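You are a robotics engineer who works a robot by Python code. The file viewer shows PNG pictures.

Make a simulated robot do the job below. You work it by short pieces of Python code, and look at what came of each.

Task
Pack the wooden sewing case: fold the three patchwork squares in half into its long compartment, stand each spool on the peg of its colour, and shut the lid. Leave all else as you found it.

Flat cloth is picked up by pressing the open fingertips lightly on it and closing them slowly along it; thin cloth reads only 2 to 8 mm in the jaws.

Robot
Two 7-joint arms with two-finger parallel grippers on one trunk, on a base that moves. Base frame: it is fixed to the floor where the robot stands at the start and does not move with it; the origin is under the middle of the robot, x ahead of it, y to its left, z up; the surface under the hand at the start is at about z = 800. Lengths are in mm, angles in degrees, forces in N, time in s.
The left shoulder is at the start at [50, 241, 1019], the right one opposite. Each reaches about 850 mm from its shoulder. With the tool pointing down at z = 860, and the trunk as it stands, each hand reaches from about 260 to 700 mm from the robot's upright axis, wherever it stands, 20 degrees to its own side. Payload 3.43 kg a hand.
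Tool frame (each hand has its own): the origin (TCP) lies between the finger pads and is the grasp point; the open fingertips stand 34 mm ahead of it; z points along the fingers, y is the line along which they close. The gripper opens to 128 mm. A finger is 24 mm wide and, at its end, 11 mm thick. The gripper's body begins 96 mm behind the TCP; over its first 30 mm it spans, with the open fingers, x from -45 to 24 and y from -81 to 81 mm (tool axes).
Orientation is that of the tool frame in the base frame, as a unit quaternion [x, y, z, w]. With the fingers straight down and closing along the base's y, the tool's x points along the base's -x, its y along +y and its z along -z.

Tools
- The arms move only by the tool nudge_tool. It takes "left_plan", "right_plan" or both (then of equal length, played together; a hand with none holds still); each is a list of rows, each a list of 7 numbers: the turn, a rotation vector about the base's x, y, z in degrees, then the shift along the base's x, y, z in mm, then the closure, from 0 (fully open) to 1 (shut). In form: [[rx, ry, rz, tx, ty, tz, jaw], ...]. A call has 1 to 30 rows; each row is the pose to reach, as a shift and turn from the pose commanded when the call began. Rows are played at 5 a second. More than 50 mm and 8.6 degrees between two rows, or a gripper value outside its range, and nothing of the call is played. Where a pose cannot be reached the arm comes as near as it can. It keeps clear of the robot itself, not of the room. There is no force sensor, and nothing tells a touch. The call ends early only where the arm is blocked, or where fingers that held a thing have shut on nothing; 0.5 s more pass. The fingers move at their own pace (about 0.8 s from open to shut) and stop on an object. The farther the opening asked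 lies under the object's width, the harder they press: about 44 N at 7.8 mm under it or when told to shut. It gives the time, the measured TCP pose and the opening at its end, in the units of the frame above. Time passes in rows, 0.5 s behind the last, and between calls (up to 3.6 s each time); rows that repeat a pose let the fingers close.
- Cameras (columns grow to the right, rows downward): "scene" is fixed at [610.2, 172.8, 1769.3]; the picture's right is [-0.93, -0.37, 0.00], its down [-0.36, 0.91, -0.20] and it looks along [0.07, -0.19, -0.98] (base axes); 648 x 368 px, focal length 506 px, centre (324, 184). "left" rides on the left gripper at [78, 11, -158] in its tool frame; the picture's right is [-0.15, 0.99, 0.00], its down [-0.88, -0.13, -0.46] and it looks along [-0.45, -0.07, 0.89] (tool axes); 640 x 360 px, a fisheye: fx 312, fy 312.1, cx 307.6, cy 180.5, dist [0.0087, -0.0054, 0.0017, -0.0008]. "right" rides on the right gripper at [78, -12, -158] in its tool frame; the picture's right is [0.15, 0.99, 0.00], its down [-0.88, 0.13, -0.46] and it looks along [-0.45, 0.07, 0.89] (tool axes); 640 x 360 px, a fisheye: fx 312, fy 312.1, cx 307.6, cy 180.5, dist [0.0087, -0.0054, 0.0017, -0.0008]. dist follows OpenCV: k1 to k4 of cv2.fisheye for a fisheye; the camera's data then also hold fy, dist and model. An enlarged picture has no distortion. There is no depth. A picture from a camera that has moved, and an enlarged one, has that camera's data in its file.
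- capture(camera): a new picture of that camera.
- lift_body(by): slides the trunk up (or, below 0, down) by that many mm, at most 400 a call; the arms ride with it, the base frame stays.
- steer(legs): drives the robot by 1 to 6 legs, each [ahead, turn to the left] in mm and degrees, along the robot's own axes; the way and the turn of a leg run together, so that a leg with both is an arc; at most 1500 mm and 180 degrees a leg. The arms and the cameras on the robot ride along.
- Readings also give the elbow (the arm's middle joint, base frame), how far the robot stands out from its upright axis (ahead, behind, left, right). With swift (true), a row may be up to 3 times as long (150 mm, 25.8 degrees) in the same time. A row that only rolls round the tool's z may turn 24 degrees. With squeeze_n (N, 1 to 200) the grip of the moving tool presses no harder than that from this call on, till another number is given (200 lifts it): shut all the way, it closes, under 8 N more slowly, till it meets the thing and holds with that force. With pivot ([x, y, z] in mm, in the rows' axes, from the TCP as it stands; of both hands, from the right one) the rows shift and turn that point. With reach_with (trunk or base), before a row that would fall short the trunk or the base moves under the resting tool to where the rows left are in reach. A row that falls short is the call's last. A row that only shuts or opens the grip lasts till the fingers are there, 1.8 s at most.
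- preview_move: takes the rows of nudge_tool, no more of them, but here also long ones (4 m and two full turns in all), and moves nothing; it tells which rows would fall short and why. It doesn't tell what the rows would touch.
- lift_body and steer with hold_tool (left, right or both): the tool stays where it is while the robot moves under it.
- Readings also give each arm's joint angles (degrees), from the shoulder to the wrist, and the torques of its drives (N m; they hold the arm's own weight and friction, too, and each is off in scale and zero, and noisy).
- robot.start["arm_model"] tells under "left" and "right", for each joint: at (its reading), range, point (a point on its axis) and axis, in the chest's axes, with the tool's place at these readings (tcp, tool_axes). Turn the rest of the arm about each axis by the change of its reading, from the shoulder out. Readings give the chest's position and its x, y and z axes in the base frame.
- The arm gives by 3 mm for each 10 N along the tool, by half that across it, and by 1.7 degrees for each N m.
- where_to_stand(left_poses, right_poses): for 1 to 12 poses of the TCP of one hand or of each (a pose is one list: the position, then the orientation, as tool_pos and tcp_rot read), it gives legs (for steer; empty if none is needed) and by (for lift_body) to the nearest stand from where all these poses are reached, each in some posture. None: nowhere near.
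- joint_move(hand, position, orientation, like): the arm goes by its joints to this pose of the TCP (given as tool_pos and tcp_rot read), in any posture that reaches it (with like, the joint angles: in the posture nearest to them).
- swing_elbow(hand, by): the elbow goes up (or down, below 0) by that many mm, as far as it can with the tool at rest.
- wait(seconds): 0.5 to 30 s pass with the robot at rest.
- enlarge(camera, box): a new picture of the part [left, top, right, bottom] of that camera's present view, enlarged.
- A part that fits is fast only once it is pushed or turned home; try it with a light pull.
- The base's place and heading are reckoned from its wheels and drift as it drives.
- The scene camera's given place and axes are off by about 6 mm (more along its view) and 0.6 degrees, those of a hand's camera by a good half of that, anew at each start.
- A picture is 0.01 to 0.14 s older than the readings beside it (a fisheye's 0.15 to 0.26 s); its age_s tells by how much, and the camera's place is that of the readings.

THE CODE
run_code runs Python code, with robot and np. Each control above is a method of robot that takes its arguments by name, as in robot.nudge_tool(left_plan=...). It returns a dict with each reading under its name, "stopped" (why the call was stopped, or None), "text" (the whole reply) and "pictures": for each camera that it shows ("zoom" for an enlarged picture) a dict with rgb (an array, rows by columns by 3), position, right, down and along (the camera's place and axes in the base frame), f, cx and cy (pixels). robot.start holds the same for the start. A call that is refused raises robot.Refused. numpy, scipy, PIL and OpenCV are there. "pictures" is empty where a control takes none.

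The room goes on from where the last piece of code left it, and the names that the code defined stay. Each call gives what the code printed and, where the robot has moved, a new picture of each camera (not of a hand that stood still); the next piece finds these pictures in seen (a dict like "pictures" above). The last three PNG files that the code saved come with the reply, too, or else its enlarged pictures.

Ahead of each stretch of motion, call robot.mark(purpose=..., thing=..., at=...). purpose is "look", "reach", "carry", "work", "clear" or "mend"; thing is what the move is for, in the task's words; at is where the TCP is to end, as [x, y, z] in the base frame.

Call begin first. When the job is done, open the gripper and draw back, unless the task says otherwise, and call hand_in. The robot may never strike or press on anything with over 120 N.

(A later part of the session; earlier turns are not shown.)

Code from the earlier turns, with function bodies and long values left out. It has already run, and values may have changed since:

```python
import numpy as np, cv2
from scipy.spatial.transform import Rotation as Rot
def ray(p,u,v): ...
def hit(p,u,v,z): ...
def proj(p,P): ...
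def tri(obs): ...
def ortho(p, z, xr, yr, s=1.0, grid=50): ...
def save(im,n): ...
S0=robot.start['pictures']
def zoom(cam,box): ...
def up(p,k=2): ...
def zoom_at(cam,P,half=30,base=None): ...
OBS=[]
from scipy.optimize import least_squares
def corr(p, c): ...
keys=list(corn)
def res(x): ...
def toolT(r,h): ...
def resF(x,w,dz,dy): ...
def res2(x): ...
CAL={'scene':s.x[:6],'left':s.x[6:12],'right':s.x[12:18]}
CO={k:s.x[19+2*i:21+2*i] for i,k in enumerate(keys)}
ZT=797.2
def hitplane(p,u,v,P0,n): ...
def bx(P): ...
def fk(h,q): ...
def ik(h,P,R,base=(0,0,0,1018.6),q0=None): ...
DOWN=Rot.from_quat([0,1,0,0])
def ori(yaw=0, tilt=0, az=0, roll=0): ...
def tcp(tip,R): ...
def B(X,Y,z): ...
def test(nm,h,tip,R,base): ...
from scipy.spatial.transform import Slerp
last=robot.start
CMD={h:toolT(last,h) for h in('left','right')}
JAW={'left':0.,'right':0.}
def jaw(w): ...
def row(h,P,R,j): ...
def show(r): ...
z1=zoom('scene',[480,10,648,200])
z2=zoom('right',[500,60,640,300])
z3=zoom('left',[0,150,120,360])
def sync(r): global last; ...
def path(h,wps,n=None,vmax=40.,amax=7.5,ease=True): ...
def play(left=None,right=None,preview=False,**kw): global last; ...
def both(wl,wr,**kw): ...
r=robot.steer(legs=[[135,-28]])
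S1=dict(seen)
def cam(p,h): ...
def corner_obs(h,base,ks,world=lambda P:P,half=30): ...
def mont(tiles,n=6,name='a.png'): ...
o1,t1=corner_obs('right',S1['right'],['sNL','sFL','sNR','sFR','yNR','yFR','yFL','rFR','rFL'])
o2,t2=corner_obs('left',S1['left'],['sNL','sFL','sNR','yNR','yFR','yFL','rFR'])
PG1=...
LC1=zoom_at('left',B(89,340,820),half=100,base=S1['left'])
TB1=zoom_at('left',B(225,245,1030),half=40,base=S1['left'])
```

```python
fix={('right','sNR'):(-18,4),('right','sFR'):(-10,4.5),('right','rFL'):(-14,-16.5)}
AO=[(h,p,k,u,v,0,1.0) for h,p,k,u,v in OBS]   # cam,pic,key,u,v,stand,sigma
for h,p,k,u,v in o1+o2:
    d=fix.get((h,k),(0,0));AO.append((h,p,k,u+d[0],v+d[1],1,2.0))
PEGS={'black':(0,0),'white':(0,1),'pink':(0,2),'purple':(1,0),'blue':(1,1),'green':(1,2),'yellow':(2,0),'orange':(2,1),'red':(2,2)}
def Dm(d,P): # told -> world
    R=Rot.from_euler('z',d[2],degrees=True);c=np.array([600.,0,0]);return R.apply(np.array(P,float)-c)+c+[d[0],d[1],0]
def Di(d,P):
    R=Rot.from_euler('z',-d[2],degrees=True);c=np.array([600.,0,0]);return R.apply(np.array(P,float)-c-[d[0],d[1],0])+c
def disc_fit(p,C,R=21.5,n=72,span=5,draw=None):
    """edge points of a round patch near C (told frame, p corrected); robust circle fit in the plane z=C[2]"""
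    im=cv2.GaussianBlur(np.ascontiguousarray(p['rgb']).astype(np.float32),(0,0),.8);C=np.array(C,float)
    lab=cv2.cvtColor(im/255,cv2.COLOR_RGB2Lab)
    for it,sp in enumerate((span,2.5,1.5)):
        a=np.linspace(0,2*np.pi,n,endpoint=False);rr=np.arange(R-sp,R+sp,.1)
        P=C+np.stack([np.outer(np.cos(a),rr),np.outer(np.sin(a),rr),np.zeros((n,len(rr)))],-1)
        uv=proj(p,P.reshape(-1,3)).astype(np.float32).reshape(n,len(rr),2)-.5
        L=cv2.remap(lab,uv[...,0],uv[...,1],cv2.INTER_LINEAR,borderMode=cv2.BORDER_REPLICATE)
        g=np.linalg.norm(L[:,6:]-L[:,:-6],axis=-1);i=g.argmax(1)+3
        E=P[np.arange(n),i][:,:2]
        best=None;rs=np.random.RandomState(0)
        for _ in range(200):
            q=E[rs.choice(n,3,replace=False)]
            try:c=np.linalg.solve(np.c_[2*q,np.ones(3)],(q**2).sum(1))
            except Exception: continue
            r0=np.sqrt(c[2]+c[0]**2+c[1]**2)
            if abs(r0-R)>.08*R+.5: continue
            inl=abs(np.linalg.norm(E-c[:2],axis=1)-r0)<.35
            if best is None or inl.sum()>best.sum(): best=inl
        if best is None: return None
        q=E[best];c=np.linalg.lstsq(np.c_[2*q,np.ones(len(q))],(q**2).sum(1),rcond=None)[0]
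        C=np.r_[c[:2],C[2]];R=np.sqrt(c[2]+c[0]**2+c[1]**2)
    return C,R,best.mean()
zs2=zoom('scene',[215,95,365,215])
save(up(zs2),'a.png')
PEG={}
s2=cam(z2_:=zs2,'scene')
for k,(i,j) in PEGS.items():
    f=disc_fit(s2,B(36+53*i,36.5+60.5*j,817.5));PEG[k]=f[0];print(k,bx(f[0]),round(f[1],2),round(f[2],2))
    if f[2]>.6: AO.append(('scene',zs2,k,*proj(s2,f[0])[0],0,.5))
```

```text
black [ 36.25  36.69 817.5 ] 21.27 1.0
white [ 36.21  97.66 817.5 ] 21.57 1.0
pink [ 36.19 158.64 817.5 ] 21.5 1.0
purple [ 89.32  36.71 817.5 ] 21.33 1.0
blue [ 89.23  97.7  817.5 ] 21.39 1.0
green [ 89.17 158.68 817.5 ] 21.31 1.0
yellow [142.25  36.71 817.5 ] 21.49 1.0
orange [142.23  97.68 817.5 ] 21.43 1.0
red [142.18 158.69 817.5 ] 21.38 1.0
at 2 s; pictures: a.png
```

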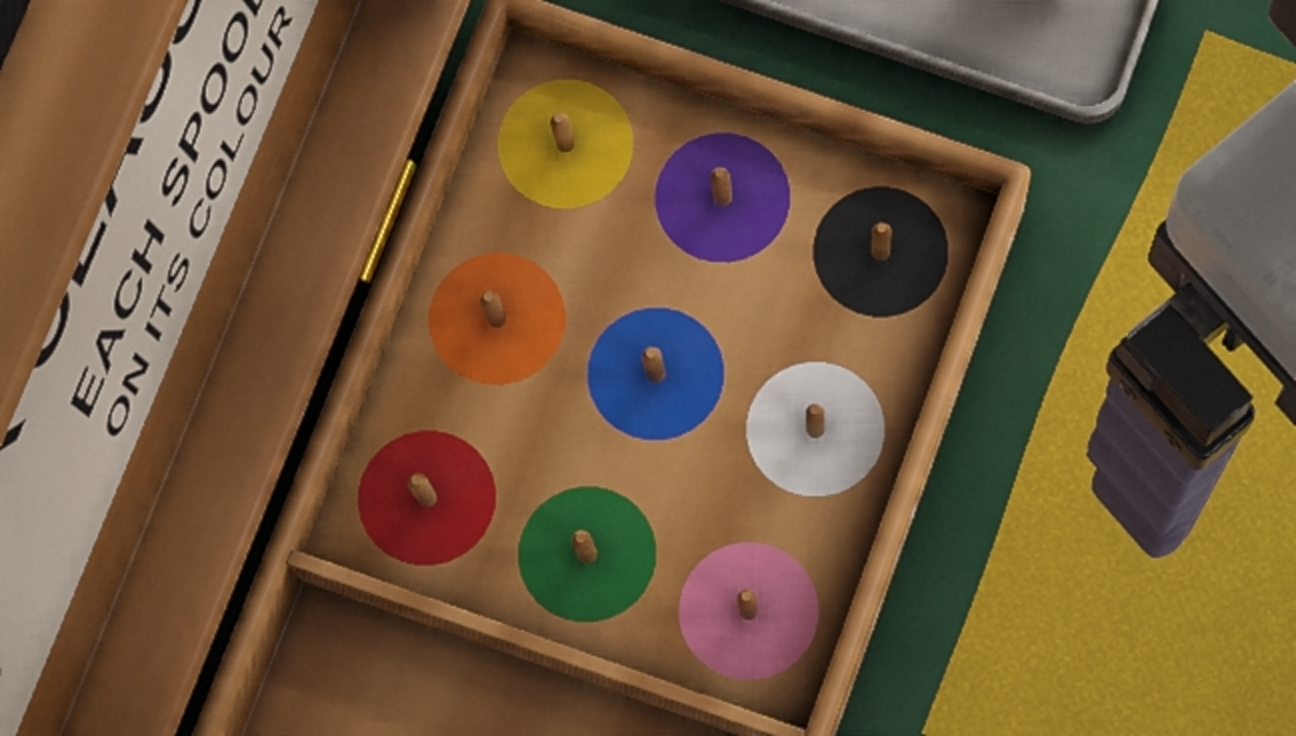

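```python
pk=list(PEGS)
def pegpos(g,k):
    i,j=PEGS[k];a=np.radians(g[3]);return np.array([g[0],g[1],g[2]])+g[4]*(53*(i-1)*np.array([np.cos(a),np.sin(a),0])+61*(j-1)*np.array([-np.sin(a),np.cos(a),0]))
PAR=dict(cal=np.r_[CAL['scene'],CAL['left'],CAL['right']],zt=np.array([ZT]),co=np.array([CO[k] for k in keys]).ravel(),fing=np.array([11.5,0,0]),grid=np.r_[PEG['blue'],2.13,1.],drift=np.zeros(3))
def BA(verbose=True):
    global CAL,ZT,CO,DR,PEG
    names=list(PAR);sz=[len(PAR[n]) for n in names];ix=np.r_[0,np.cumsum(sz)]
    def un(x): return {n:x[ix[i]:ix[i+1]] for i,n in enumerate(names)}
    def f(x):
        a=un(x);c=a['cal'];C={'scene':c[:6],'left':c[6:12],'right':c[12:]};r=[];cache={}
        for h,p,k,u,v,st,sg in AO:
            P=pegpos(a['grid'],k) if k in PEGS else np.r_[a['co'][2*keys.index(k):2*keys.index(k)+2],a['zt']]
            if st>0 and h!='scene': P=Di(a['drift'][3*st-3:3*st],P)
            if id(p) not in cache: cache[id(p)]=corr(p,C[h])
            r+=list((proj(cache[id(p)],P)[0]-[u,v])/sg)
        r+=resF(c,*a['fing'])
        r+=list(c[0:3]/.4)+list(c[3:6]/[4,4,8])+list(c[6:9]/.25)+list(c[9:12]/2.2)+list(c[12:15]/.25)+list(c[15:18]/2.2)+list(a['drift']/30)
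        return np.array(r)
    s=least_squares(f,np.concatenate([PAR[n] for n in names]),loss='soft_l1',f_scale=2)
    PAR.update(un(s.x));sd=un(np.sqrt(np.diag(np.linalg.inv(s.jac.T@s.jac))))
    c=PAR['cal'];CAL={'scene':c[:6],'left':c[6:12],'right':c[12:]};ZT=PAR['zt'][0];CO={k:PAR['co'][2*i:2*i+2] for i,k in enumerate(keys)}
    DR=PAR['drift'][-3:];PEG={k:pegpos(PAR['grid'],k) for k in PEGS}
    if verbose:
        for n in('cal','zt','fing','grid','drift'):print(n,PAR[n],'+-',sd[n])
        e=s.fun[:2*len(AO)].reshape(-1,2);print('rms',np.sqrt((e**2).mean()),[(AO[i][0],AO[i][2],AO[i][5],np.round(e[i],1)) for i in range(len(AO)) if abs(e[i]).max()>2.5])
BA()
def add_discs(h,z,st,ks=pk,sg=None):
    p=cam(z,h)
    for k in ks:
        C=Di(DR,PEG[k]);u,v=proj(p,C)[0]
        if not(20<u<z['rgb'].shape[1]-20 and 20<v<z['rgb'].shape[0]-20): continue
        f=disc_fit(p,C,span=3.5)
        if f is None: continue
        print(h,k,np.round(f[0]-C,2),round(f[1],2),round(f[2],2))
        if f[2]>.62: AO.append((h,z,k,*proj(p,f[0])[0],st,sg or .4*p['f']/np.linalg.norm(C-p['position'])))
for h in PG1: add_discs(h,PG1[h],1)
BA()
```

```text
cal [-0.28  0.15 -0.17  0.13  2.71 12.12  0.19 -0.09  0.42  0.96 -1.02 -0.11 -0.01 -0.01 -0.2   3.16 -2.08 -2.97] +- [0.13 0.14 0.07 2.34 2.25 1.72 0.08 0.07 0.06 0.28 0.43 1.14 0.07 0.05 0.06 0.22 0.42 1.15]
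zt [797.4] +- [1.18]
fing [11.55  0.01 -0.16] +- [0.1  0.66 0.33]
grid [758.19 -34.9  802.01   2.15   1.02] +- [1215756.15 1705133.1  7833839.66       0.12    8341.81]
drift [0.89 6.6  0.79] +- [0.36 0.44 0.04]
rms 0.5336423984133117 []
left black [5.59 0.95 0.  ] 22.1 1.0
left white [5.5  2.13 0.  ] 22.34 1.0
left pink [5.42 3.33 0.  ] 22.33 0.78
left purple [6.76 0.96 0.  ] 22.18 1.0
left blue [6.57 2.18 0.  ] 22.25 1.0
left green [-1.96 -3.51  0.  ] 22.71 0.36
left yellow [7.92 0.98 0.  ] 22.33 0.99
left orange [7.72 2.24 0.  ] 22.26 1.0
left red [ 1.01 -1.51  0.  ] 23.97 0.36
right black [ 2.59 -2.13  0.  ] 18.41 0.42
right white [1.19 0.56 0.  ] 17.06 0.49
right pink [1.58 2.1  0.  ] 20.74 0.4
right purple [-1.95  0.5   0.  ] 23.64 0.42
right blue [-2.2   2.44  0.  ] 22.41 0.39
right green [-0.76  1.53  0.  ] 24.15 0.38
right yellow [0.13 1.93 0.  ] 22.93 0.39
right orange [-4.41  1.2   0.  ] 20.4 0.42
right red [-3.4   2.11  0.  ] 20.45 0.4
cal [-0.28  0.11 -0.16  0.79  2.61 11.9   0.19 -0.09  0.41  0.98 -1.   -0.09 -0.01 -0.   -0.2   3.15 -2.08 -2.96] +- [0.12 0.13 0.07 2.11 2.12 1.68 0.08 0.06 0.06 0.28 0.43 1.14 0.07 0.05 0.06 0.22 0.42 1.15]
zt [797.44] +- [1.17]
fing [11.55  0.01 -0.17] +- [0.1  0.66 0.33]
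grid [755.81 -31.62 817.47   2.17   1.  ] +- [0.81 0.49 1.37 0.1  0.  ]
drift [0.88 6.65 0.79] +- [0.36 0.43 0.04]
rms 0.5091965385557592 []
at 2 s; pictures: none, as the robot has not moved
```

```python
add_discs('right',PG1['right'],1);BA(False);print(DR,ZT,PAR['grid'])
def wcam(p,h,d=None):
    q=cam(p,h)
    if h=='scene': return q
    d=DR if d is None else d;R=Rot.from_euler('z',d[2],degrees=True);q=dict(q)
    q['position']=Dm(d,q['position'])
    for k in('right','down','along'): q[k]=R.apply(q[k])
    return q
def sample(p,P):
    uv=proj(p,P).astype(np.float32)-.5
    return cv2.remap(np.ascontiguousarray(p['rgb']).astype(np.float32),uv[None,:,0],uv[None,:,1],cv2.INTER_LINEAR)[0]
def pinch_pts(c,p,half=92):
    NL,FL_,NR_,FR_=[np.r_[CO[c+k],ZT] for k in('NL','FL','NR','FR')]
    C=(NL+FL_+NR_+FR_)/4;ax=(FL_-NL+FR_-NR_);ax/=np.linalg.norm(ax);ay=np.array([-ax[1],ax[0],0]);out=[]
    for sg in(1,-1):
        e=[]
        for s in(-1,1):
            t=np.arange(112,138,.25);f=sample(p,C+sg*half*ay+s*t[:,None]*ax)
            g=f[:,0]-.72*f[:,1];e.append(t[(np.convolve(-np.diff(g),np.ones(7),'same')[4:-4]).argmax()+4])
        print(c,sg,e);out.append(C+sg*half*ay+ax*(e[1]-e[0])/2)
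    return out[0],out[1],np.degrees(np.arctan2(ax[1],ax[0]))
PIN={'s':pinch_pts('s',wcam(S1['right'],'right')),'y':pinch_pts('y',cam(S0['scene'],'scene')),'r':pinch_pts('r',cam(S0['left'],'left'))}
print(PIN)
im=ortho(wcam(S1['right'],'right'),ZT,(340,900),(-560,-150),2)
for P in PIN['s'][:2]: cv2.circle(im,(int((-150-P[1])*2),int((900-P[0])*2)),5,(255,0,255),2)
save(im,'a.png')
def W(tip,R,j): # world fingertip pose -> told TCP pose
    return (Di(DR,tcp(tip,R)),Rot.from_euler('z',-DR[2],degrees=True)*R,j)
a,b,yaw=PIN['s']
pl,pr=both([W(a+[0,0,60],ori(90+yaw),jaw(50))],[W(b+[0,0,60],ori(-90+yaw),jaw(50))],amax=7.8)
print(len(pl),play(pl,pr,preview=True))
```

```text
right black [-0.3   0.87  0.  ] 21.29 0.86
right white [-0.43  0.7   0.  ] 21.52 0.83
right pink [-0.6  0.5  0. ] 21.5 0.85
right purple [-0.4  0.9  0. ] 21.38 0.97
right blue [-0.56  0.77  0.  ] 21.41 0.97
right green [-0.7   0.55  0.  ] 21.39 0.96
right yellow [-0.44  1.06  0.  ] 21.43 0.71
right orange [-0.62  0.81  0.  ] 21.46 0.97
right red [-0.72  0.63  0.  ] 21.42 0.97
[0.85 6.83 0.76] 797.9797397008964 [754.93 -31.39 818.65   2.18   1.  ]
s 1 [np.float64(124.0), np.float64(126.0)]
s -1 [np.float64(122.75), np.float64(125.0)]
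y 1 [np.float64(123.25), np.float64(124.75)]
y -1 [np.float64(123.0), np.float64(125.75)]
r 1 [np.float64(124.0), np.float64(125.75)]
r -1 [np.float64(123.5), np.float64(125.0)]
{'s': (array([ 519.28, -280.41,  797.98]), array([ 526.81, -464.26,  797.98]), np.float64(2.307562939852348)), 'y': (array([512.91,   8.91, 797.98]), array([ 511.46, -175.09,  797.98]), np.float64(-0.6461656302167963)), 'r': (array([495.52, 298.15, 797.98]), array([506.31, 114.46, 797.98]), np.float64(3.401618016584178))}
17 every row is in reach
at 2 s; pictures: scene, a.png
```

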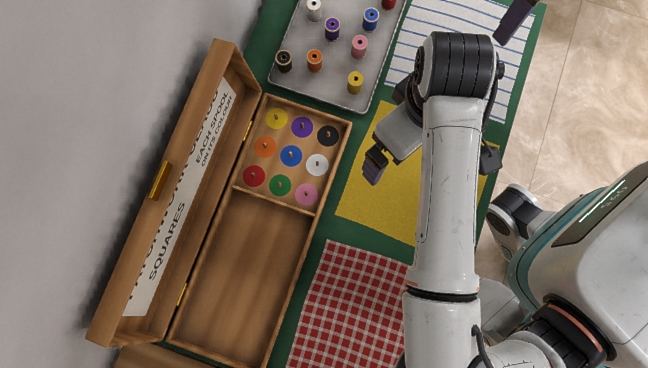

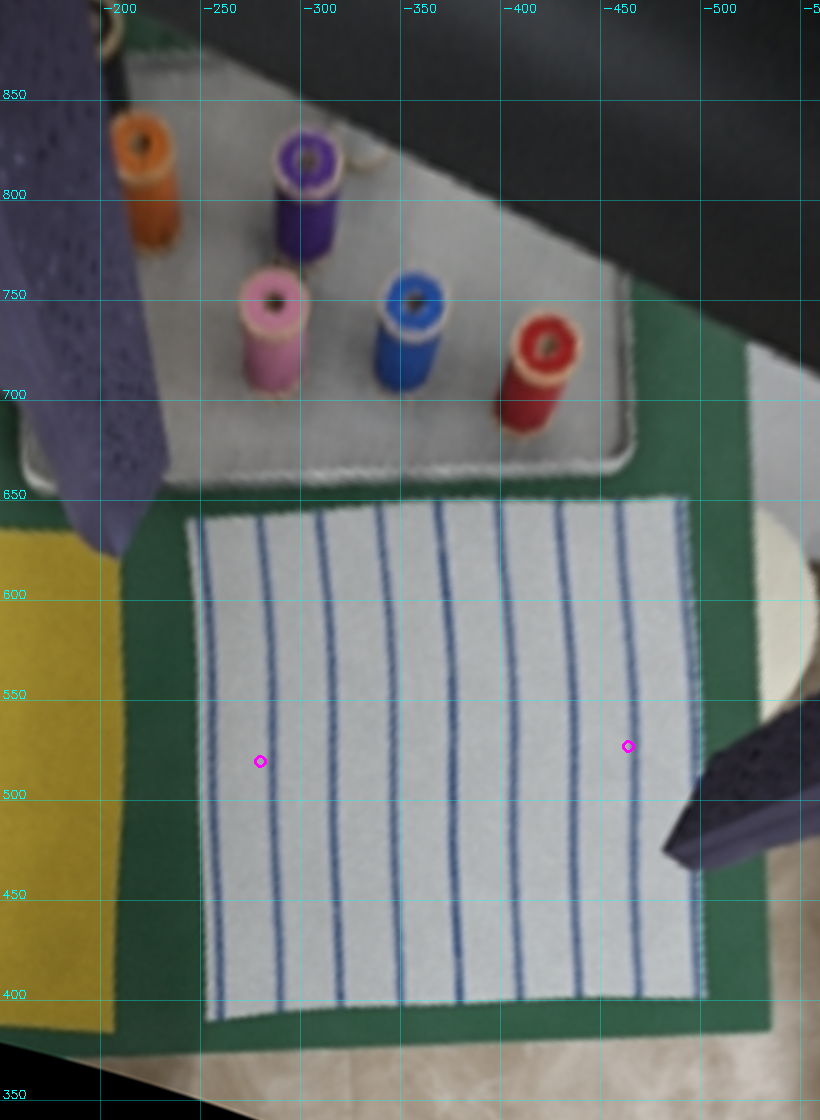

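```python
robot.mark(purpose='reach',thing='striped patchwork square',at=tcp((a+b)/2+[0,0,35],DOWN).tolist())
pl,pr=both([W(a+[0,0,35],ori(90+yaw),jaw(50))],[W(b+[0,0,35],ori(-90+yaw),jaw(50))],amax=7.8)
r=play(pl,pr);print(r['left_joint torques'],r['right_joint torques'])
```

```text
left err [ 0.2  0.1 -1.7] 1.38
right err [-0.5 -3.6 -0.3] 2.23
left [ 514.8 -286.   865.3] tip [ 514.9 -286.8  831.3] z [ 0.   -0.02 -1.  ] w 48.9 q [129.1, -4.0, -128.4, 79.0, -39.1, 65.8, -1.5]
right [ 519.2 -473.7  866.7] tip [ 519.2 -472.4  832.7] z [ 0.    0.04 -1.  ] w 48.9 q [118.0, 26.0, -123.7, 71.6, -57.3, 80.0, -85.1]
t 6.1 base [125.0, -33.6, -29.2] chest [127.5, -33.1, 1018.3] stopped None
[13.47, 2.91, 5.65, -5.55, -0.03, -0.67, -0.01] [15.83, -3.49, 5.72, -1.5, 0.21, -0.12, -0.03]
at 6 s; pictures: scene, right, left
```

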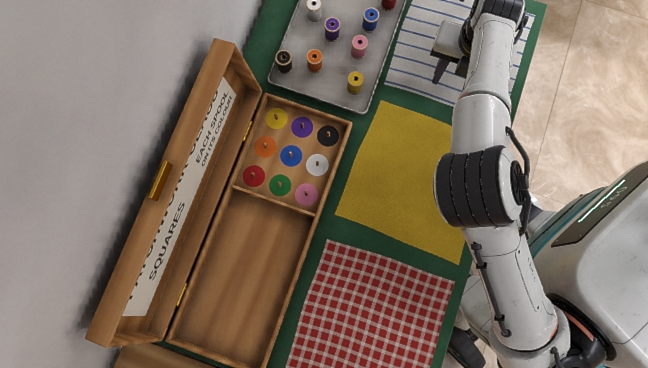

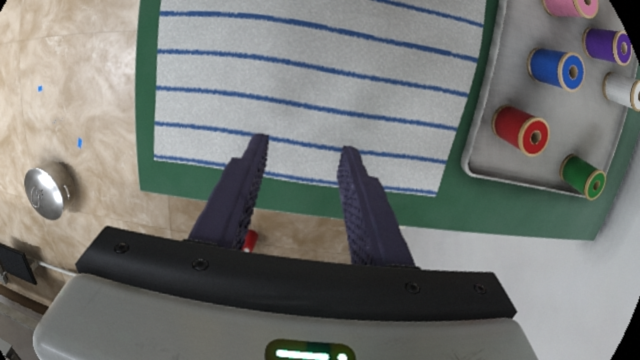

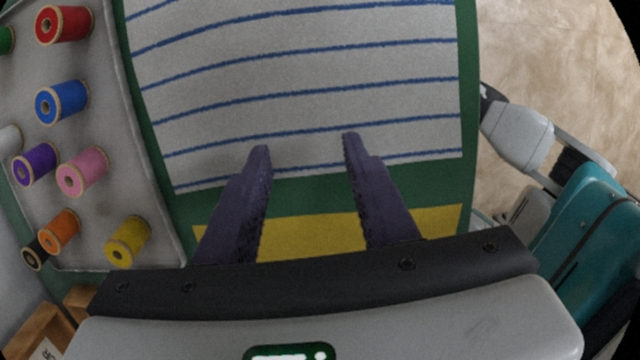

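```python
r=robot.capture(camera='left');print(r['text'])
S2=dict(seen)
print(S2['left']['position'],r['pictures']['left']['position'],S2['right']['position'])
for h in('left','right'):
    p,R=toolT(last,h);print(h,p+R.apply([78,11 if h=='left' else -12,-158]),np.degrees((R*CMD[h][1].inv()).as_rotvec()))
```

```text
taken
[ 505.2 -360.3 1026.6] [ 505.2 -360.3 1026.6] [ 505.7 -403.  1028.5]
left [ 505.73 -360.46 1025.12] [-1.38 -0.1   0.07]
right [ 505.49 -402.04 1027.54] [ 2.19 -0.05 -0.42]
at 6 s; pictures: none, as the robot has not moved
```

```python
z1=zoom('scene',[420,0,580,90]);save(up(z1),'a.png')
print(proj(cam(z1,'scene'),Dm(DR,S2['left']['position']))*2,proj(cam(z1,'scene'),Dm(DR,S2['right']['position']))*2)
z2=zoom('left',[0,0,640,360]);save(up(z2,1.5),'b.png')
```

```text
[[668.9  -38.43]] [[ 732.63 -226.94]]
at 6 s; pictures: a.png, b.png
```

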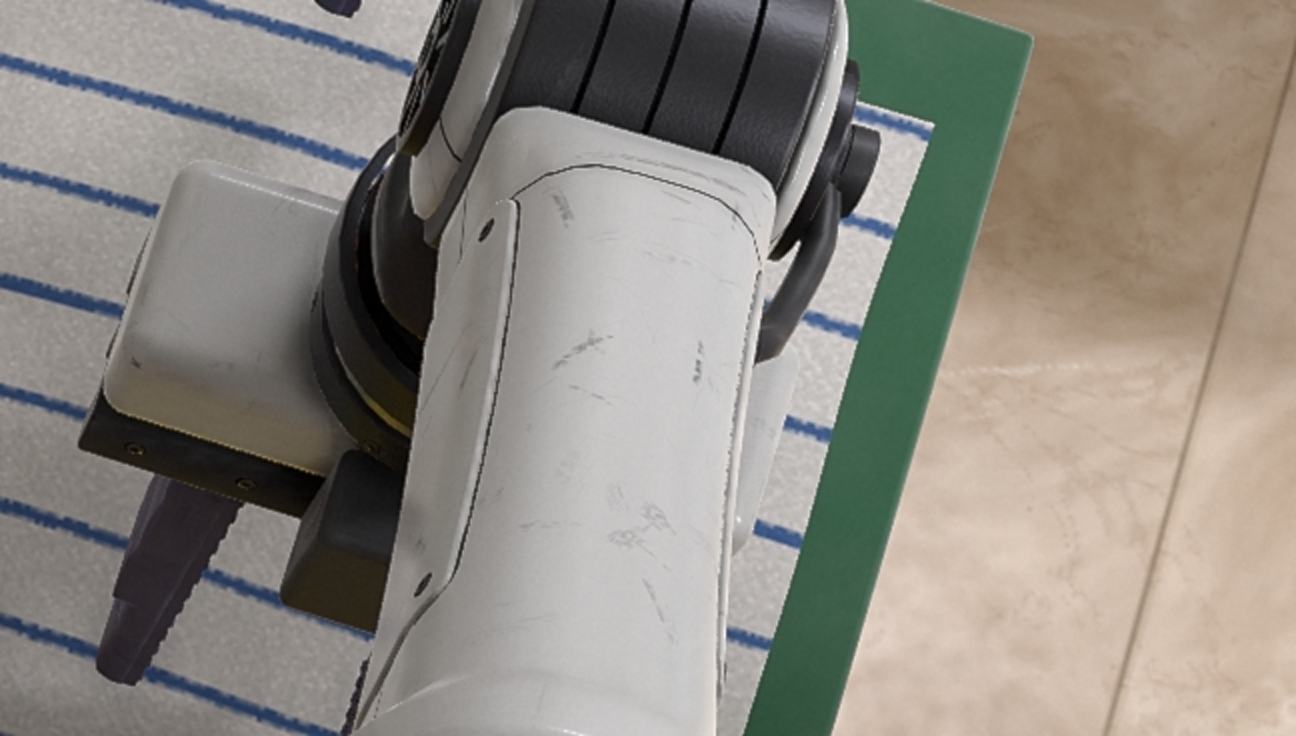

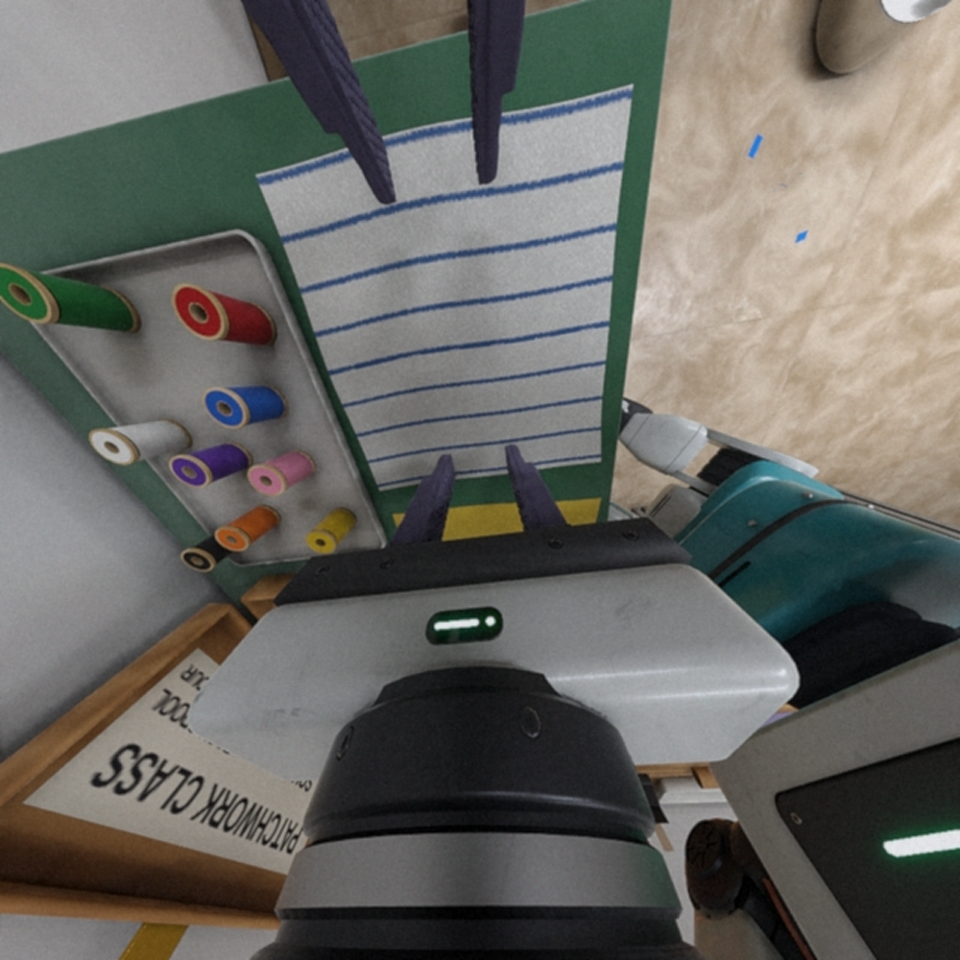

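```python
HALF=109
PIN={'s':pinch_pts('s',wcam(S1['right'],'right'),HALF),'y':pinch_pts('y',cam(S0['scene'],'scene'),HALF),'r':pinch_pts('r',cam(S0['left'],'left'),HALF)}
a,b,yaw=PIN['s']
robot.mark(purpose='mend',thing='striped patchwork square',at=tcp((a+b)/2+[0,0,14],DOWN).tolist())
pl,pr=both([W(a+[0,0,14],ori(90+yaw),jaw(50))],[W(b+[0,0,14],ori(-90+yaw),jaw(50))],n=2)
r=play(pl,pr);print(r['left_joint torques'],r['right_joint torques'])
```

```text
s 1 [np.float64(125.25), np.float64(126.25)]
s -1 [np.float64(123.75), np.float64(126.25)]
y 1 [np.float64(125.0), np.float64(126.0)]
y -1 [np.float64(124.0), np.float64(126.25)]
r 1 [np.float64(125.75), np.float64(123.25)]
r -1 [np.float64(124.75), np.float64(124.75)]
left err [ 0.3 -0.8  0.2] 0.22
right err [-0.2 -0.6 -0.7] 0.19
left [ 514.  -270.   846.2] tip [ 514.1 -270.   812.2] z [ 0.  0. -1.] w 48.9 q [128.6, -3.1, -129.8, 82.7, -40.3, 63.8, -0.5]
right [ 520.1 -487.7  845.3] tip [ 520.1 -487.6  811.3] z [-0.  0. -1.] w 48.9 q [116.2, 26.1, -124.9, 71.5, -59.9, 77.9, -85.6]
t 6.8 base [125.0, -33.6, -29.2] chest [127.5, -33.2, 1018.4] stopped None
[12.96, 2.52, 3.63, -4.03, -0.07, 0.05, 0.0] [16.85, -0.92, 4.66, -3.41, -0.09, -0.1, -0.01]
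at 7 s; pictures: scene, right, left
```

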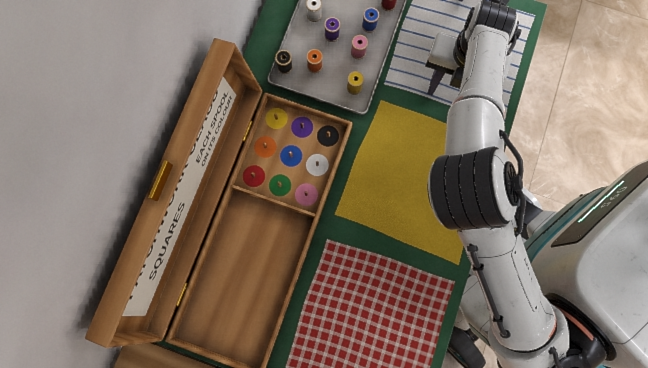

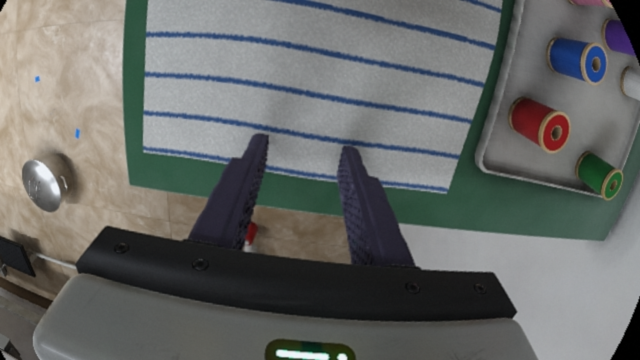

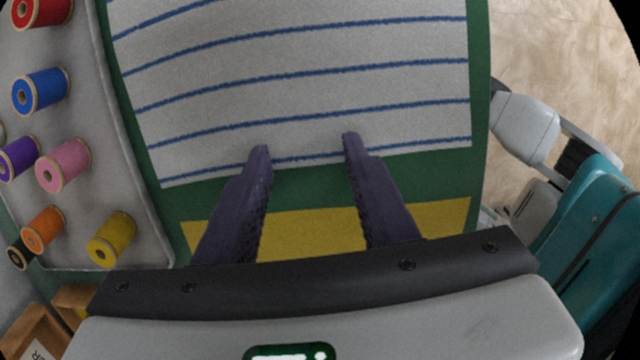

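```python
S3=dict(seen)
ZC={};tiles=[]
for h,k in[('left','sNL'),('left','sFL'),('left','yNR'),('right','sNR'),('right','sFR')]:
    P=Di(DR,np.r_[CO[k],ZT]);z=zoom_at(h,P,half=30,base=S3[h]);u,v=proj(cam(z,h),P)[0];u0,v0=int(u),int(v)
    z['off']=(u0-60,v0-60);ZC[h,k]=z
    t=cv2.copyMakeBorder(np.ascontiguousarray(z['rgb']),60,60,60,60,0)[v0:v0+120,u0:u0+120];t=cv2.resize(t,None,fx=2,fy=2,interpolation=cv2.INTER_CUBIC);cv2.circle(t,(120,120),2,(0,255,255),1);tiles.append(t)
mont(tiles,5)
TR3={'left':zoom('left',[0,0,150,280]),'right':zoom('right',[490,20,640,210]),'left2':zoom('left',[0,140,150,280])}
save(np.hstack([TR3['left']['rgb'],TR3['right']['rgb']]),'b.png')
```

```text
at 7 s; pictures: a.png, b.png
```

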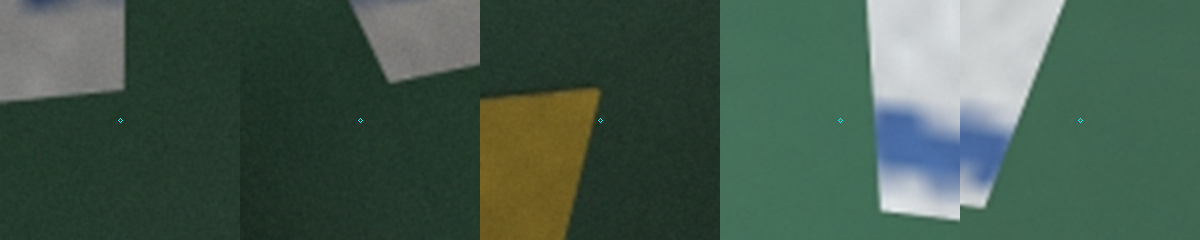

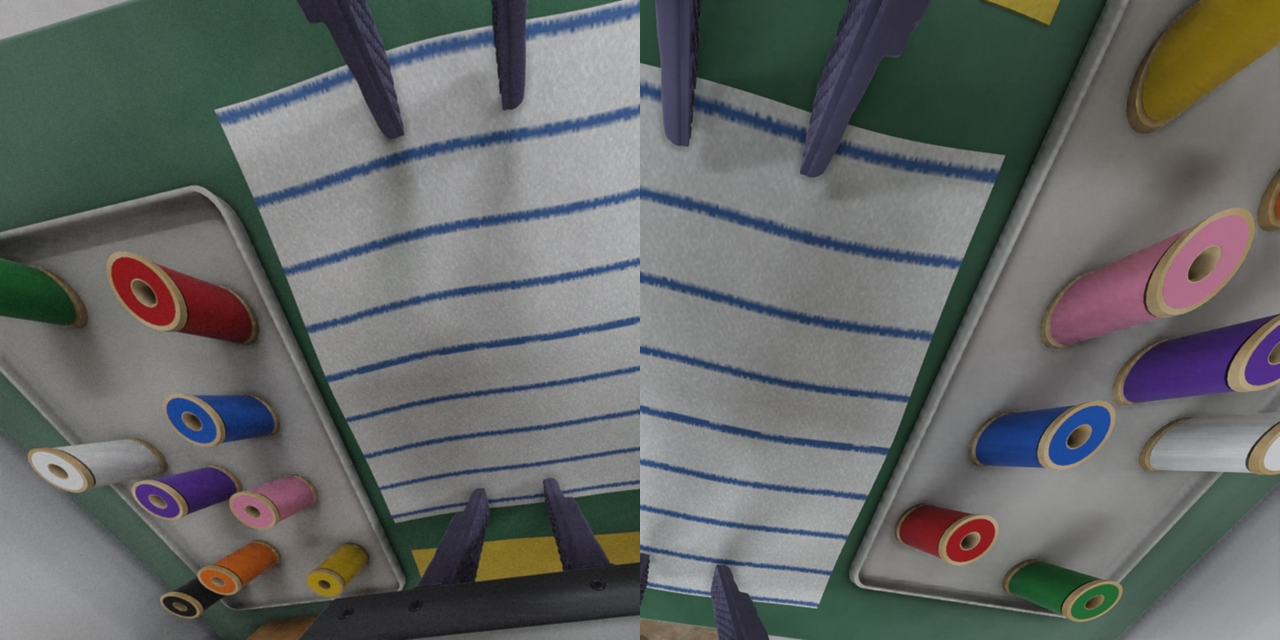

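```python
for i,((h,k),(u,v)) in enumerate(zip(ZC,[(124,90),(390,83),(600,88),(881,211),(985,208)])):
    z=ZC[h,k];AO.append((h,z,k,(u-240*i)/2+z['off'][0],v/2+z['off'][1],1,3.0))
BA()
for h,p,k,u,v,st,sg in AO[-5:]: print(h,k,hit(wcam(p,h),u,v,ZT)[:2]-CO[k])
# the other hand's fingertips seen across
for h,o,z in(('left','right',TR3['left']),('right','left',TR3['right'])):
    p,R=toolT(last,o);print(h,[np.round(proj(cam(z,h),p+R.apply([11.5,s*24.5,34]))[0],1) for s in(-1,1)])
```

```text
cal [-0.05  0.24 -0.18 -1.94  5.31  7.08  0.2  -0.1   0.43  1.08 -0.85 -3.04 -0.05 -0.23 -0.19  3.78 -2.18 -6.8 ] +- [0.12 0.12 0.07 2.11 2.19 1.39 0.06 0.04 0.05 0.22 0.42 0.86 0.05 0.04 0.05 0.22 0.39 0.86]
zt [797.07] +- [0.85]
fing [11.76  0.36  0.89] +- [0.09 0.7  0.21]
grid [757.05 -32.65 817.52   2.2    1.01] +- [0.35 0.43 0.93 0.09 0.  ]
drift [1.84 4.82 0.79] +- [0.28 0.33 0.04]
rms 1.0090672878644222 [('right', 'sNL', 1, array([-3.3,  0.3])), ('right', 'sFL', 1, array([-3.5,  0.1])), ('right', 'sNR', 1, array([-3.8,  0.9])), ('right', 'sFR', 1, array([-4.4,  0. ])), ('right', 'sFR', 1, array([ 4.5, -1.4]))]
left sNL [-0.04 -0.09]
left sFL [-0.31 -0.14]
left yNR [ 0.13 -0.28]
right sNR [ 0.41 -0.56]
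right sFR [-1.17 -0.72]
left [array([500.2, 105.2]), array([404.6, 129.5])]
right [array([161.2, 150.1]), array([ 50.6, 124. ])]
at 7 s; pictures: none, as the robot has not moved
```

```python
def midpts(c,p,half=109):
    return pinch_pts(c,p,half)
for h in('left','right'):
    p,R=toolT(last,h);tip=p+R.apply([0,0,34]);q=cam(S3[h],h);ax=R.apply([0,1,0])*(1 if h=='right' else -1);e=[]
    for s in(-1,1):
        t=np.arange(112,138,.25);f=sample(q,np.r_[tip[:2],ZT]+s*t[:,None]*ax);g=f[:,0]-.72*f[:,1];e.append(t[(np.convolve(-np.diff(g),np.ones(7),'same')[4:-4]).argmax()+4])
    print(h,ax,'near/far edge',e)
robot.mark(purpose='reach',thing='striped patchwork square',at=(CMD['left'][0]/2+CMD['right'][0]/2-[0,0,17]).tolist())
def rel(h,d,j=None,R=None): return (CMD[h][0]+np.array(d,float),CMD[h][1] if R is None else R,JAW[h] if j is None else j)
dz=794.5+34-CMD['left'][0][2]
r=play([rel('left',[0,0,dz*f]) for f in(.5,.85,1)],[rel('right',[0,0,dz*f]) for f in(.5,.85,1)]);print(r['left_joint torques'],r['right_joint torques'])
```

```text
left [1.   0.03 0.  ] near/far edge [np.float64(128.25), np.float64(124.25)]
right [1.   0.03 0.  ] near/far edge [np.float64(126.0), np.float64(123.5)]
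left err [ 0.6 -0.7  6.4] 0.3
right err [ 0.2 -0.5  6.5] 0.15
left [ 514.3 -269.9  834.9] tip [ 514.4 -270.   800.9] z [ 0. -0. -1.] w 48.9 q [125.9, -2.1, -128.2, 83.0, -44.1, 63.6, 1.5]
right [ 520.5 -487.6  835. ] tip [ 520.5 -487.6  801. ] z [ 0. -0. -1.] w 48.9 q [115.1, 26.0, -125.1, 71.5, -60.6, 76.7, -85.3]
t 7.8 base [125.0, -33.7, -29.2] chest [126.4, -32.3, 1018.5] stopped None
[8.58, 1.27, 2.72, -1.06, 0.11, 0.07, 0.03] [10.07, -1.94, 2.29, -2.2, 0.14, -0.29, -0.08]
at 8 s; pictures: scene, right, left
```

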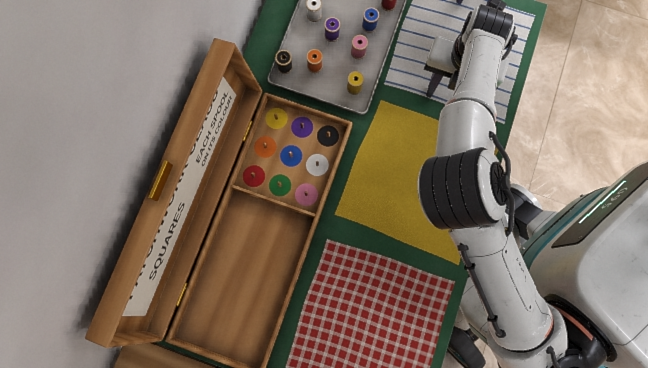

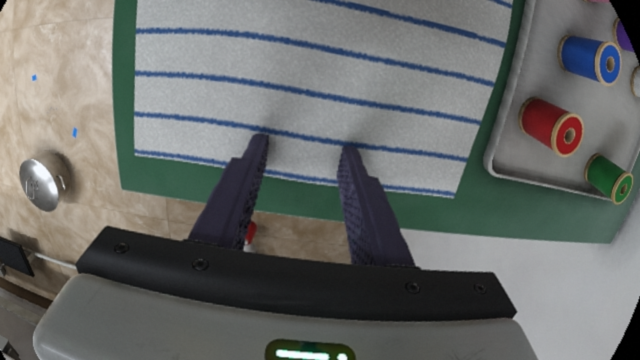

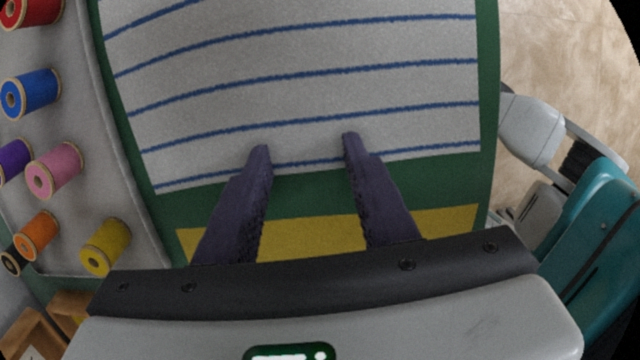

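```python
robot.mark(purpose='work',thing='striped patchwork square',at=(CMD['left'][0]/2+CMD['right'][0]/2+[0,0,3.5]).tolist())
ws=[46,40,34,28,22,16,10,4,0,0]
r=play([rel('left',[0,0,3.5],jaw(w)) for w in ws],[rel('right',[0,0,3.5],jaw(w)) for w in ws]);print(r['left_joint torques'],r['right_joint torques'])
save(np.hstack([zoom('left',[180,60,440,260])['rgb'],zoom('right',[180,60,440,260])['rgb']]),'a.png')
```

```text
left err [-1.2 -1.3  2.9] 0.41
right err [ 0.9 -0.   3.1] 0.27
left [ 512.5 -270.5  834.9] tip [ 512.3 -270.5  800.9] z [-0.01 -0.   -1.  ] w 1.8 q [125.7, -2.0, -127.8, 82.8, -43.9, 64.1, 1.2]
right [ 521.2 -487.1  835.1] tip [ 521.3 -487.1  801.1] z [ 0. -0. -1.] w 1.8 q [115.1, 26.1, -124.9, 71.8, -60.8, 76.7, -85.2]
t 10.9 base [125.0, -33.6, -29.2] chest [126.9, -32.7, 1018.2] stopped None
[11.12, 3.02, 2.48, -3.5, -0.61, 0.06, 0.0] [14.03, -0.28, 3.17, -2.48, -0.06, 0.51, -0.07]
at 11 s; pictures: scene, right, left, a.png
```

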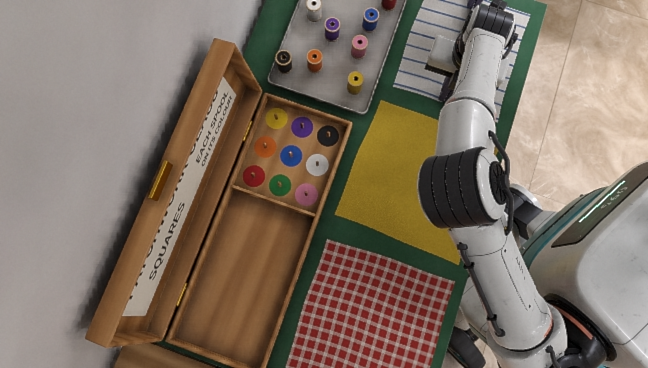

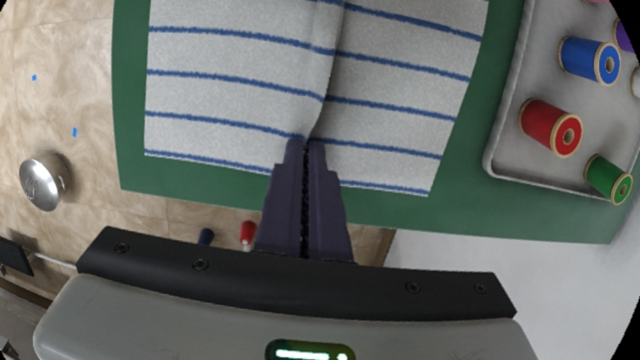

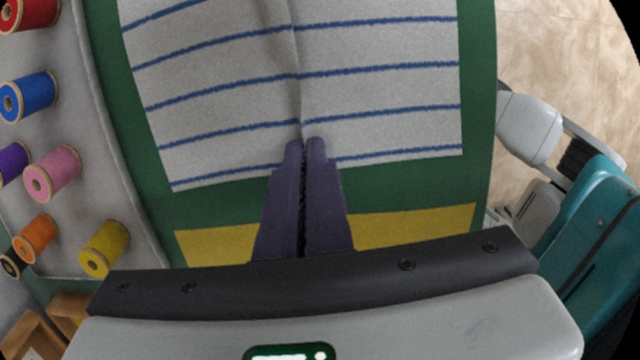

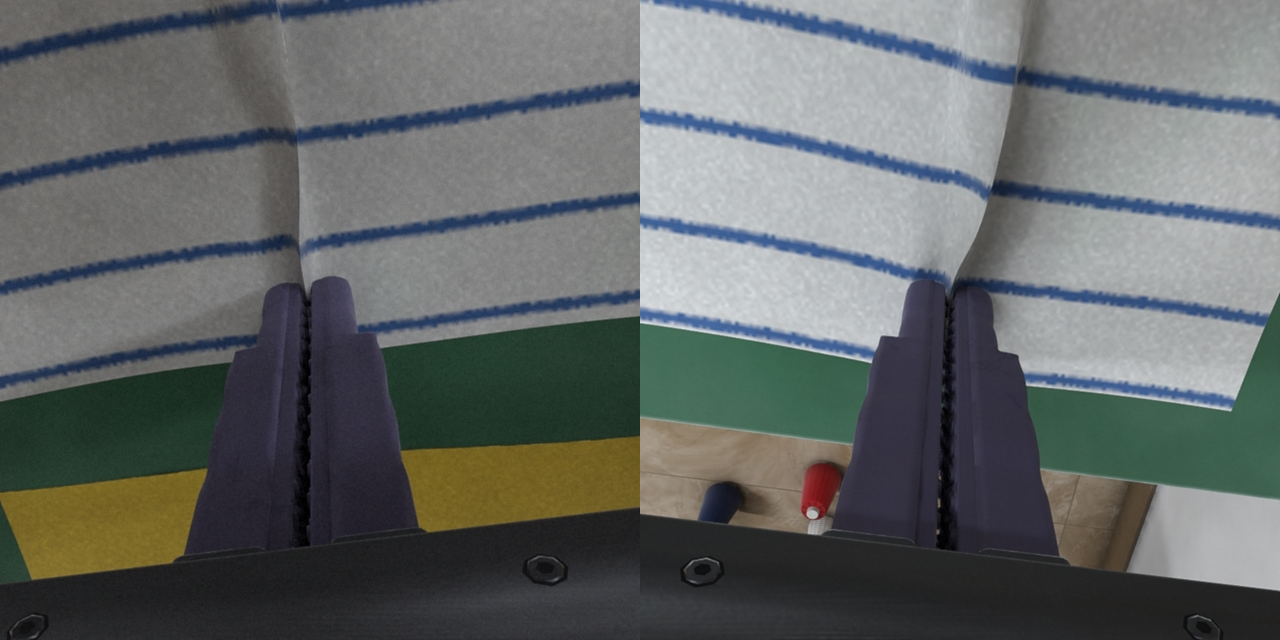

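```python
def halves(pics,z=800.7,lo=90,hi=138):
    for h in('left','right'):
        p,R=toolT(last,h);tip=p+R.apply([0,0,34]);q=cam(pics[h],h);ax=R.apply([0,1,0])*(1 if h=='right' else -1);e=[]
        for s in(-1,1):
            t=np.arange(lo,hi,.25);f=sample(q,np.r_[tip[:2],z]+s*t[:,None]*ax);g=f[:,0]+f[:,2]*.5-f[:,1];g=np.minimum(g,np.percentile(g,30)+15)
            i=np.where(g>g[-8:].mean()+10)[0];e.append(t[i[-1]] if len(i) else None)
        print(h,'near/far edge',e)
halves(seen)
robot.mark(purpose='carry',thing='striped patchwork square',at=(CMD['left'][0]/2+CMD['right'][0]/2+[0,0,170]).tolist())
zs=[12,35,65,95,125,152,170]
r=play([rel('left',[0,0,z]) for z in zs],[rel('right',[0,0,z]) for z in zs])
save(np.hstack([zoom('left',[100,0,540,260])['rgb'],zoom('right',[100,0,540,260])['rgb']]),'a.png')
```

```text
left near/far edge [np.float64(112.25), np.float64(106.5)]
right near/far edge [np.float64(119.25), np.float64(100.25)]
left err [ 0.6 -0.3  0.1] 0.19
right err [ 0.5 -0.4  0. ] 0.27
left [ 514.3 -269.5 1002.1] tip [ 514.2 -269.5  968.1] z [-0. -0. -1.] w 1.8 q [136.7, -1.0, -119.6, 68.1, -36.0, 87.0, -5.1]
right [ 520.8 -487.5 1002. ] tip [ 520.7 -487.5  968. ] z [-0. -0. -1.] w 1.8 q [125.9, 20.2, -119.4, 54.7, -54.4, 98.1, -92.3]
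t 12.9 base [125.0, -33.6, -29.2] chest [127.6, -33.2, 1019.0] stopped None
at 13 s; pictures: scene, right, left, a.png
```

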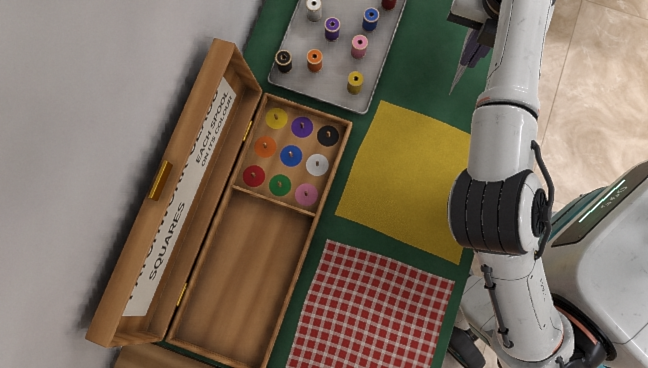

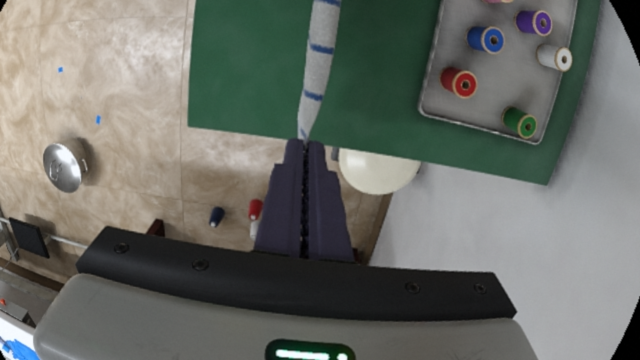

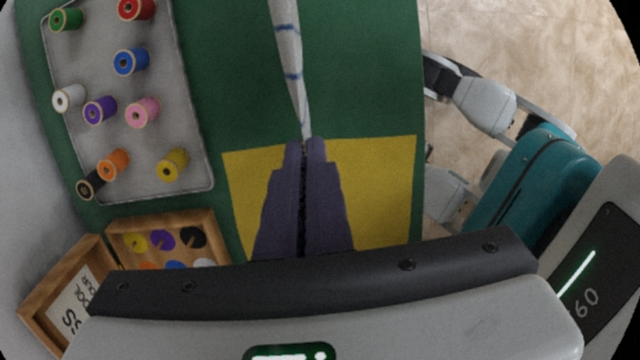

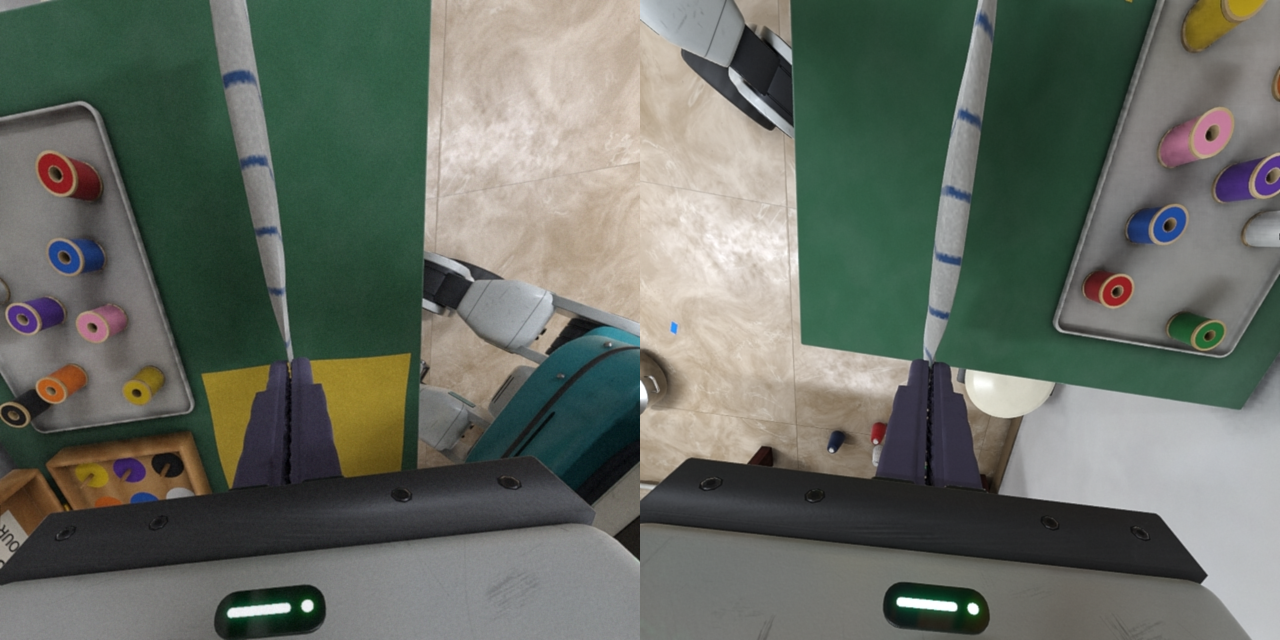

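```python
S4=dict(seen)
TR4={'left':zoom('left',[40,0,210,210]),'right':zoom('right',[420,0,590,150])}
ZT=800.7
for base in[(125,-33,12,1064),(125,-33,17,1064),(145,-36,12,1064),(145,-36,17,1064)]:
    test('yellow','left',[511,25,800],ori(90),base);test('yellow','right',[511,-195,800],ori(-90),base)
    test('red','left',[492,314,800],ori(93),base);test('red','right',[507,94,800],ori(-87),base)
    test('far','left',B(160,447,935),ori(92,30,2),base);test('far','right',B(160,229,935),ori(-88,30,2),base)
    print()
```

```text
yellow    left   (125, -33, 12, 1064) [ 126.   -2. -128.   98.  -50.   54.  -28.] 0.0
yellow    right  (125, -33, 12, 1064) [ 124.   57. -127.  130.  -81.   73.  -12.] 0.0
red       left   (125, -33, 12, 1064) [ 120.   51. -127.  110.  -76.   72.  -48.] 0.0
red       right  (125, -33, 12, 1064) [ 123.   -5. -126.   92.  -51.   57.   -7.] 0.0
far       left   (125, -33, 12, 1064) [ 115.   18. -127.   48.  -60.   57.  -77.] 0.0
far       right  (125, -33, 12, 1064) [ 108.   -9. -112.   36.  -84.   73.  -35.] 0.0

yellow    left   (125, -33, 17, 1064) [ 120.   -4. -121.   93.  -56.   60.  -28.] 0.0
yellow    right  (125, -33, 17, 1064) [ 125.   67. -127.  134.  -84.   77.  -10.] 0.0
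red       left   (125, -33, 17, 1064) [ 119.   42. -127.  105.  -73.   69.  -51.] 0.0
red       right  (125, -33, 17, 1064) [ 125.    0. -128.   97.  -52.   55.   -4.] 0.0
far       left   (125, -33, 17, 1064) [ 110.    7. -127.   35.  -54.   59.  -84.] 0.0
far       right  (125, -33, 17, 1064) [ 117.   -2. -128.   49.  -71.   66.  -29.] 0.0

yellow    left   (145, -36, 12, 1064) [ 128.   -2. -128.  103.  -51.   52.  -25.] 0.0
yellow    right  (145, -36, 12, 1064) [ 125.   57. -127.  134.  -82.   73.   -9.] 0.0
red       left   (145, -36, 12, 1064) [ 121.   55. -127.  115.  -78.   73.  -47.] 0.0
red       right  (145, -36, 12, 1064) [ 123.   -5. -123.   95.  -53.   57.   -3.] 0.0
far       left   (145, -36, 12, 1064) [ 117.   22. -127.   57.  -64.   55.  -72.] 0.0
far       right  (145, -36, 12, 1064) [ 112.   -7. -115.   45.  -81.   72.  -29.] 0.0

yellow    left   (145, -36, 17, 1064) [ 124.   -4. -123.   98.  -54.   56.  -26.] 0.0
yellow    right  (145, -36, 17, 1064) [ 125.   67. -127.  138.  -84.   77.   -7.] 0.0
red       left   (145, -36, 17, 1064) [ 120.   46. -127.  110.  -75.   70.  -50.] 0.0
red       right  (145, -36, 17, 1064) [ 127.   -2. -128.  100.  -50.   53.   -1.] 0.0
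far       left   (145, -36, 17, 1064) [ 114.   12. -127.   47.  -57.   56.  -78.] 0.0
far       right  (145, -36, 17, 1064) [ 119.   -1. -128.   55.  -72.   66.  -25.] 0.0
at 14 s; pictures: 118_zoom.png, 119_zoom.png
```

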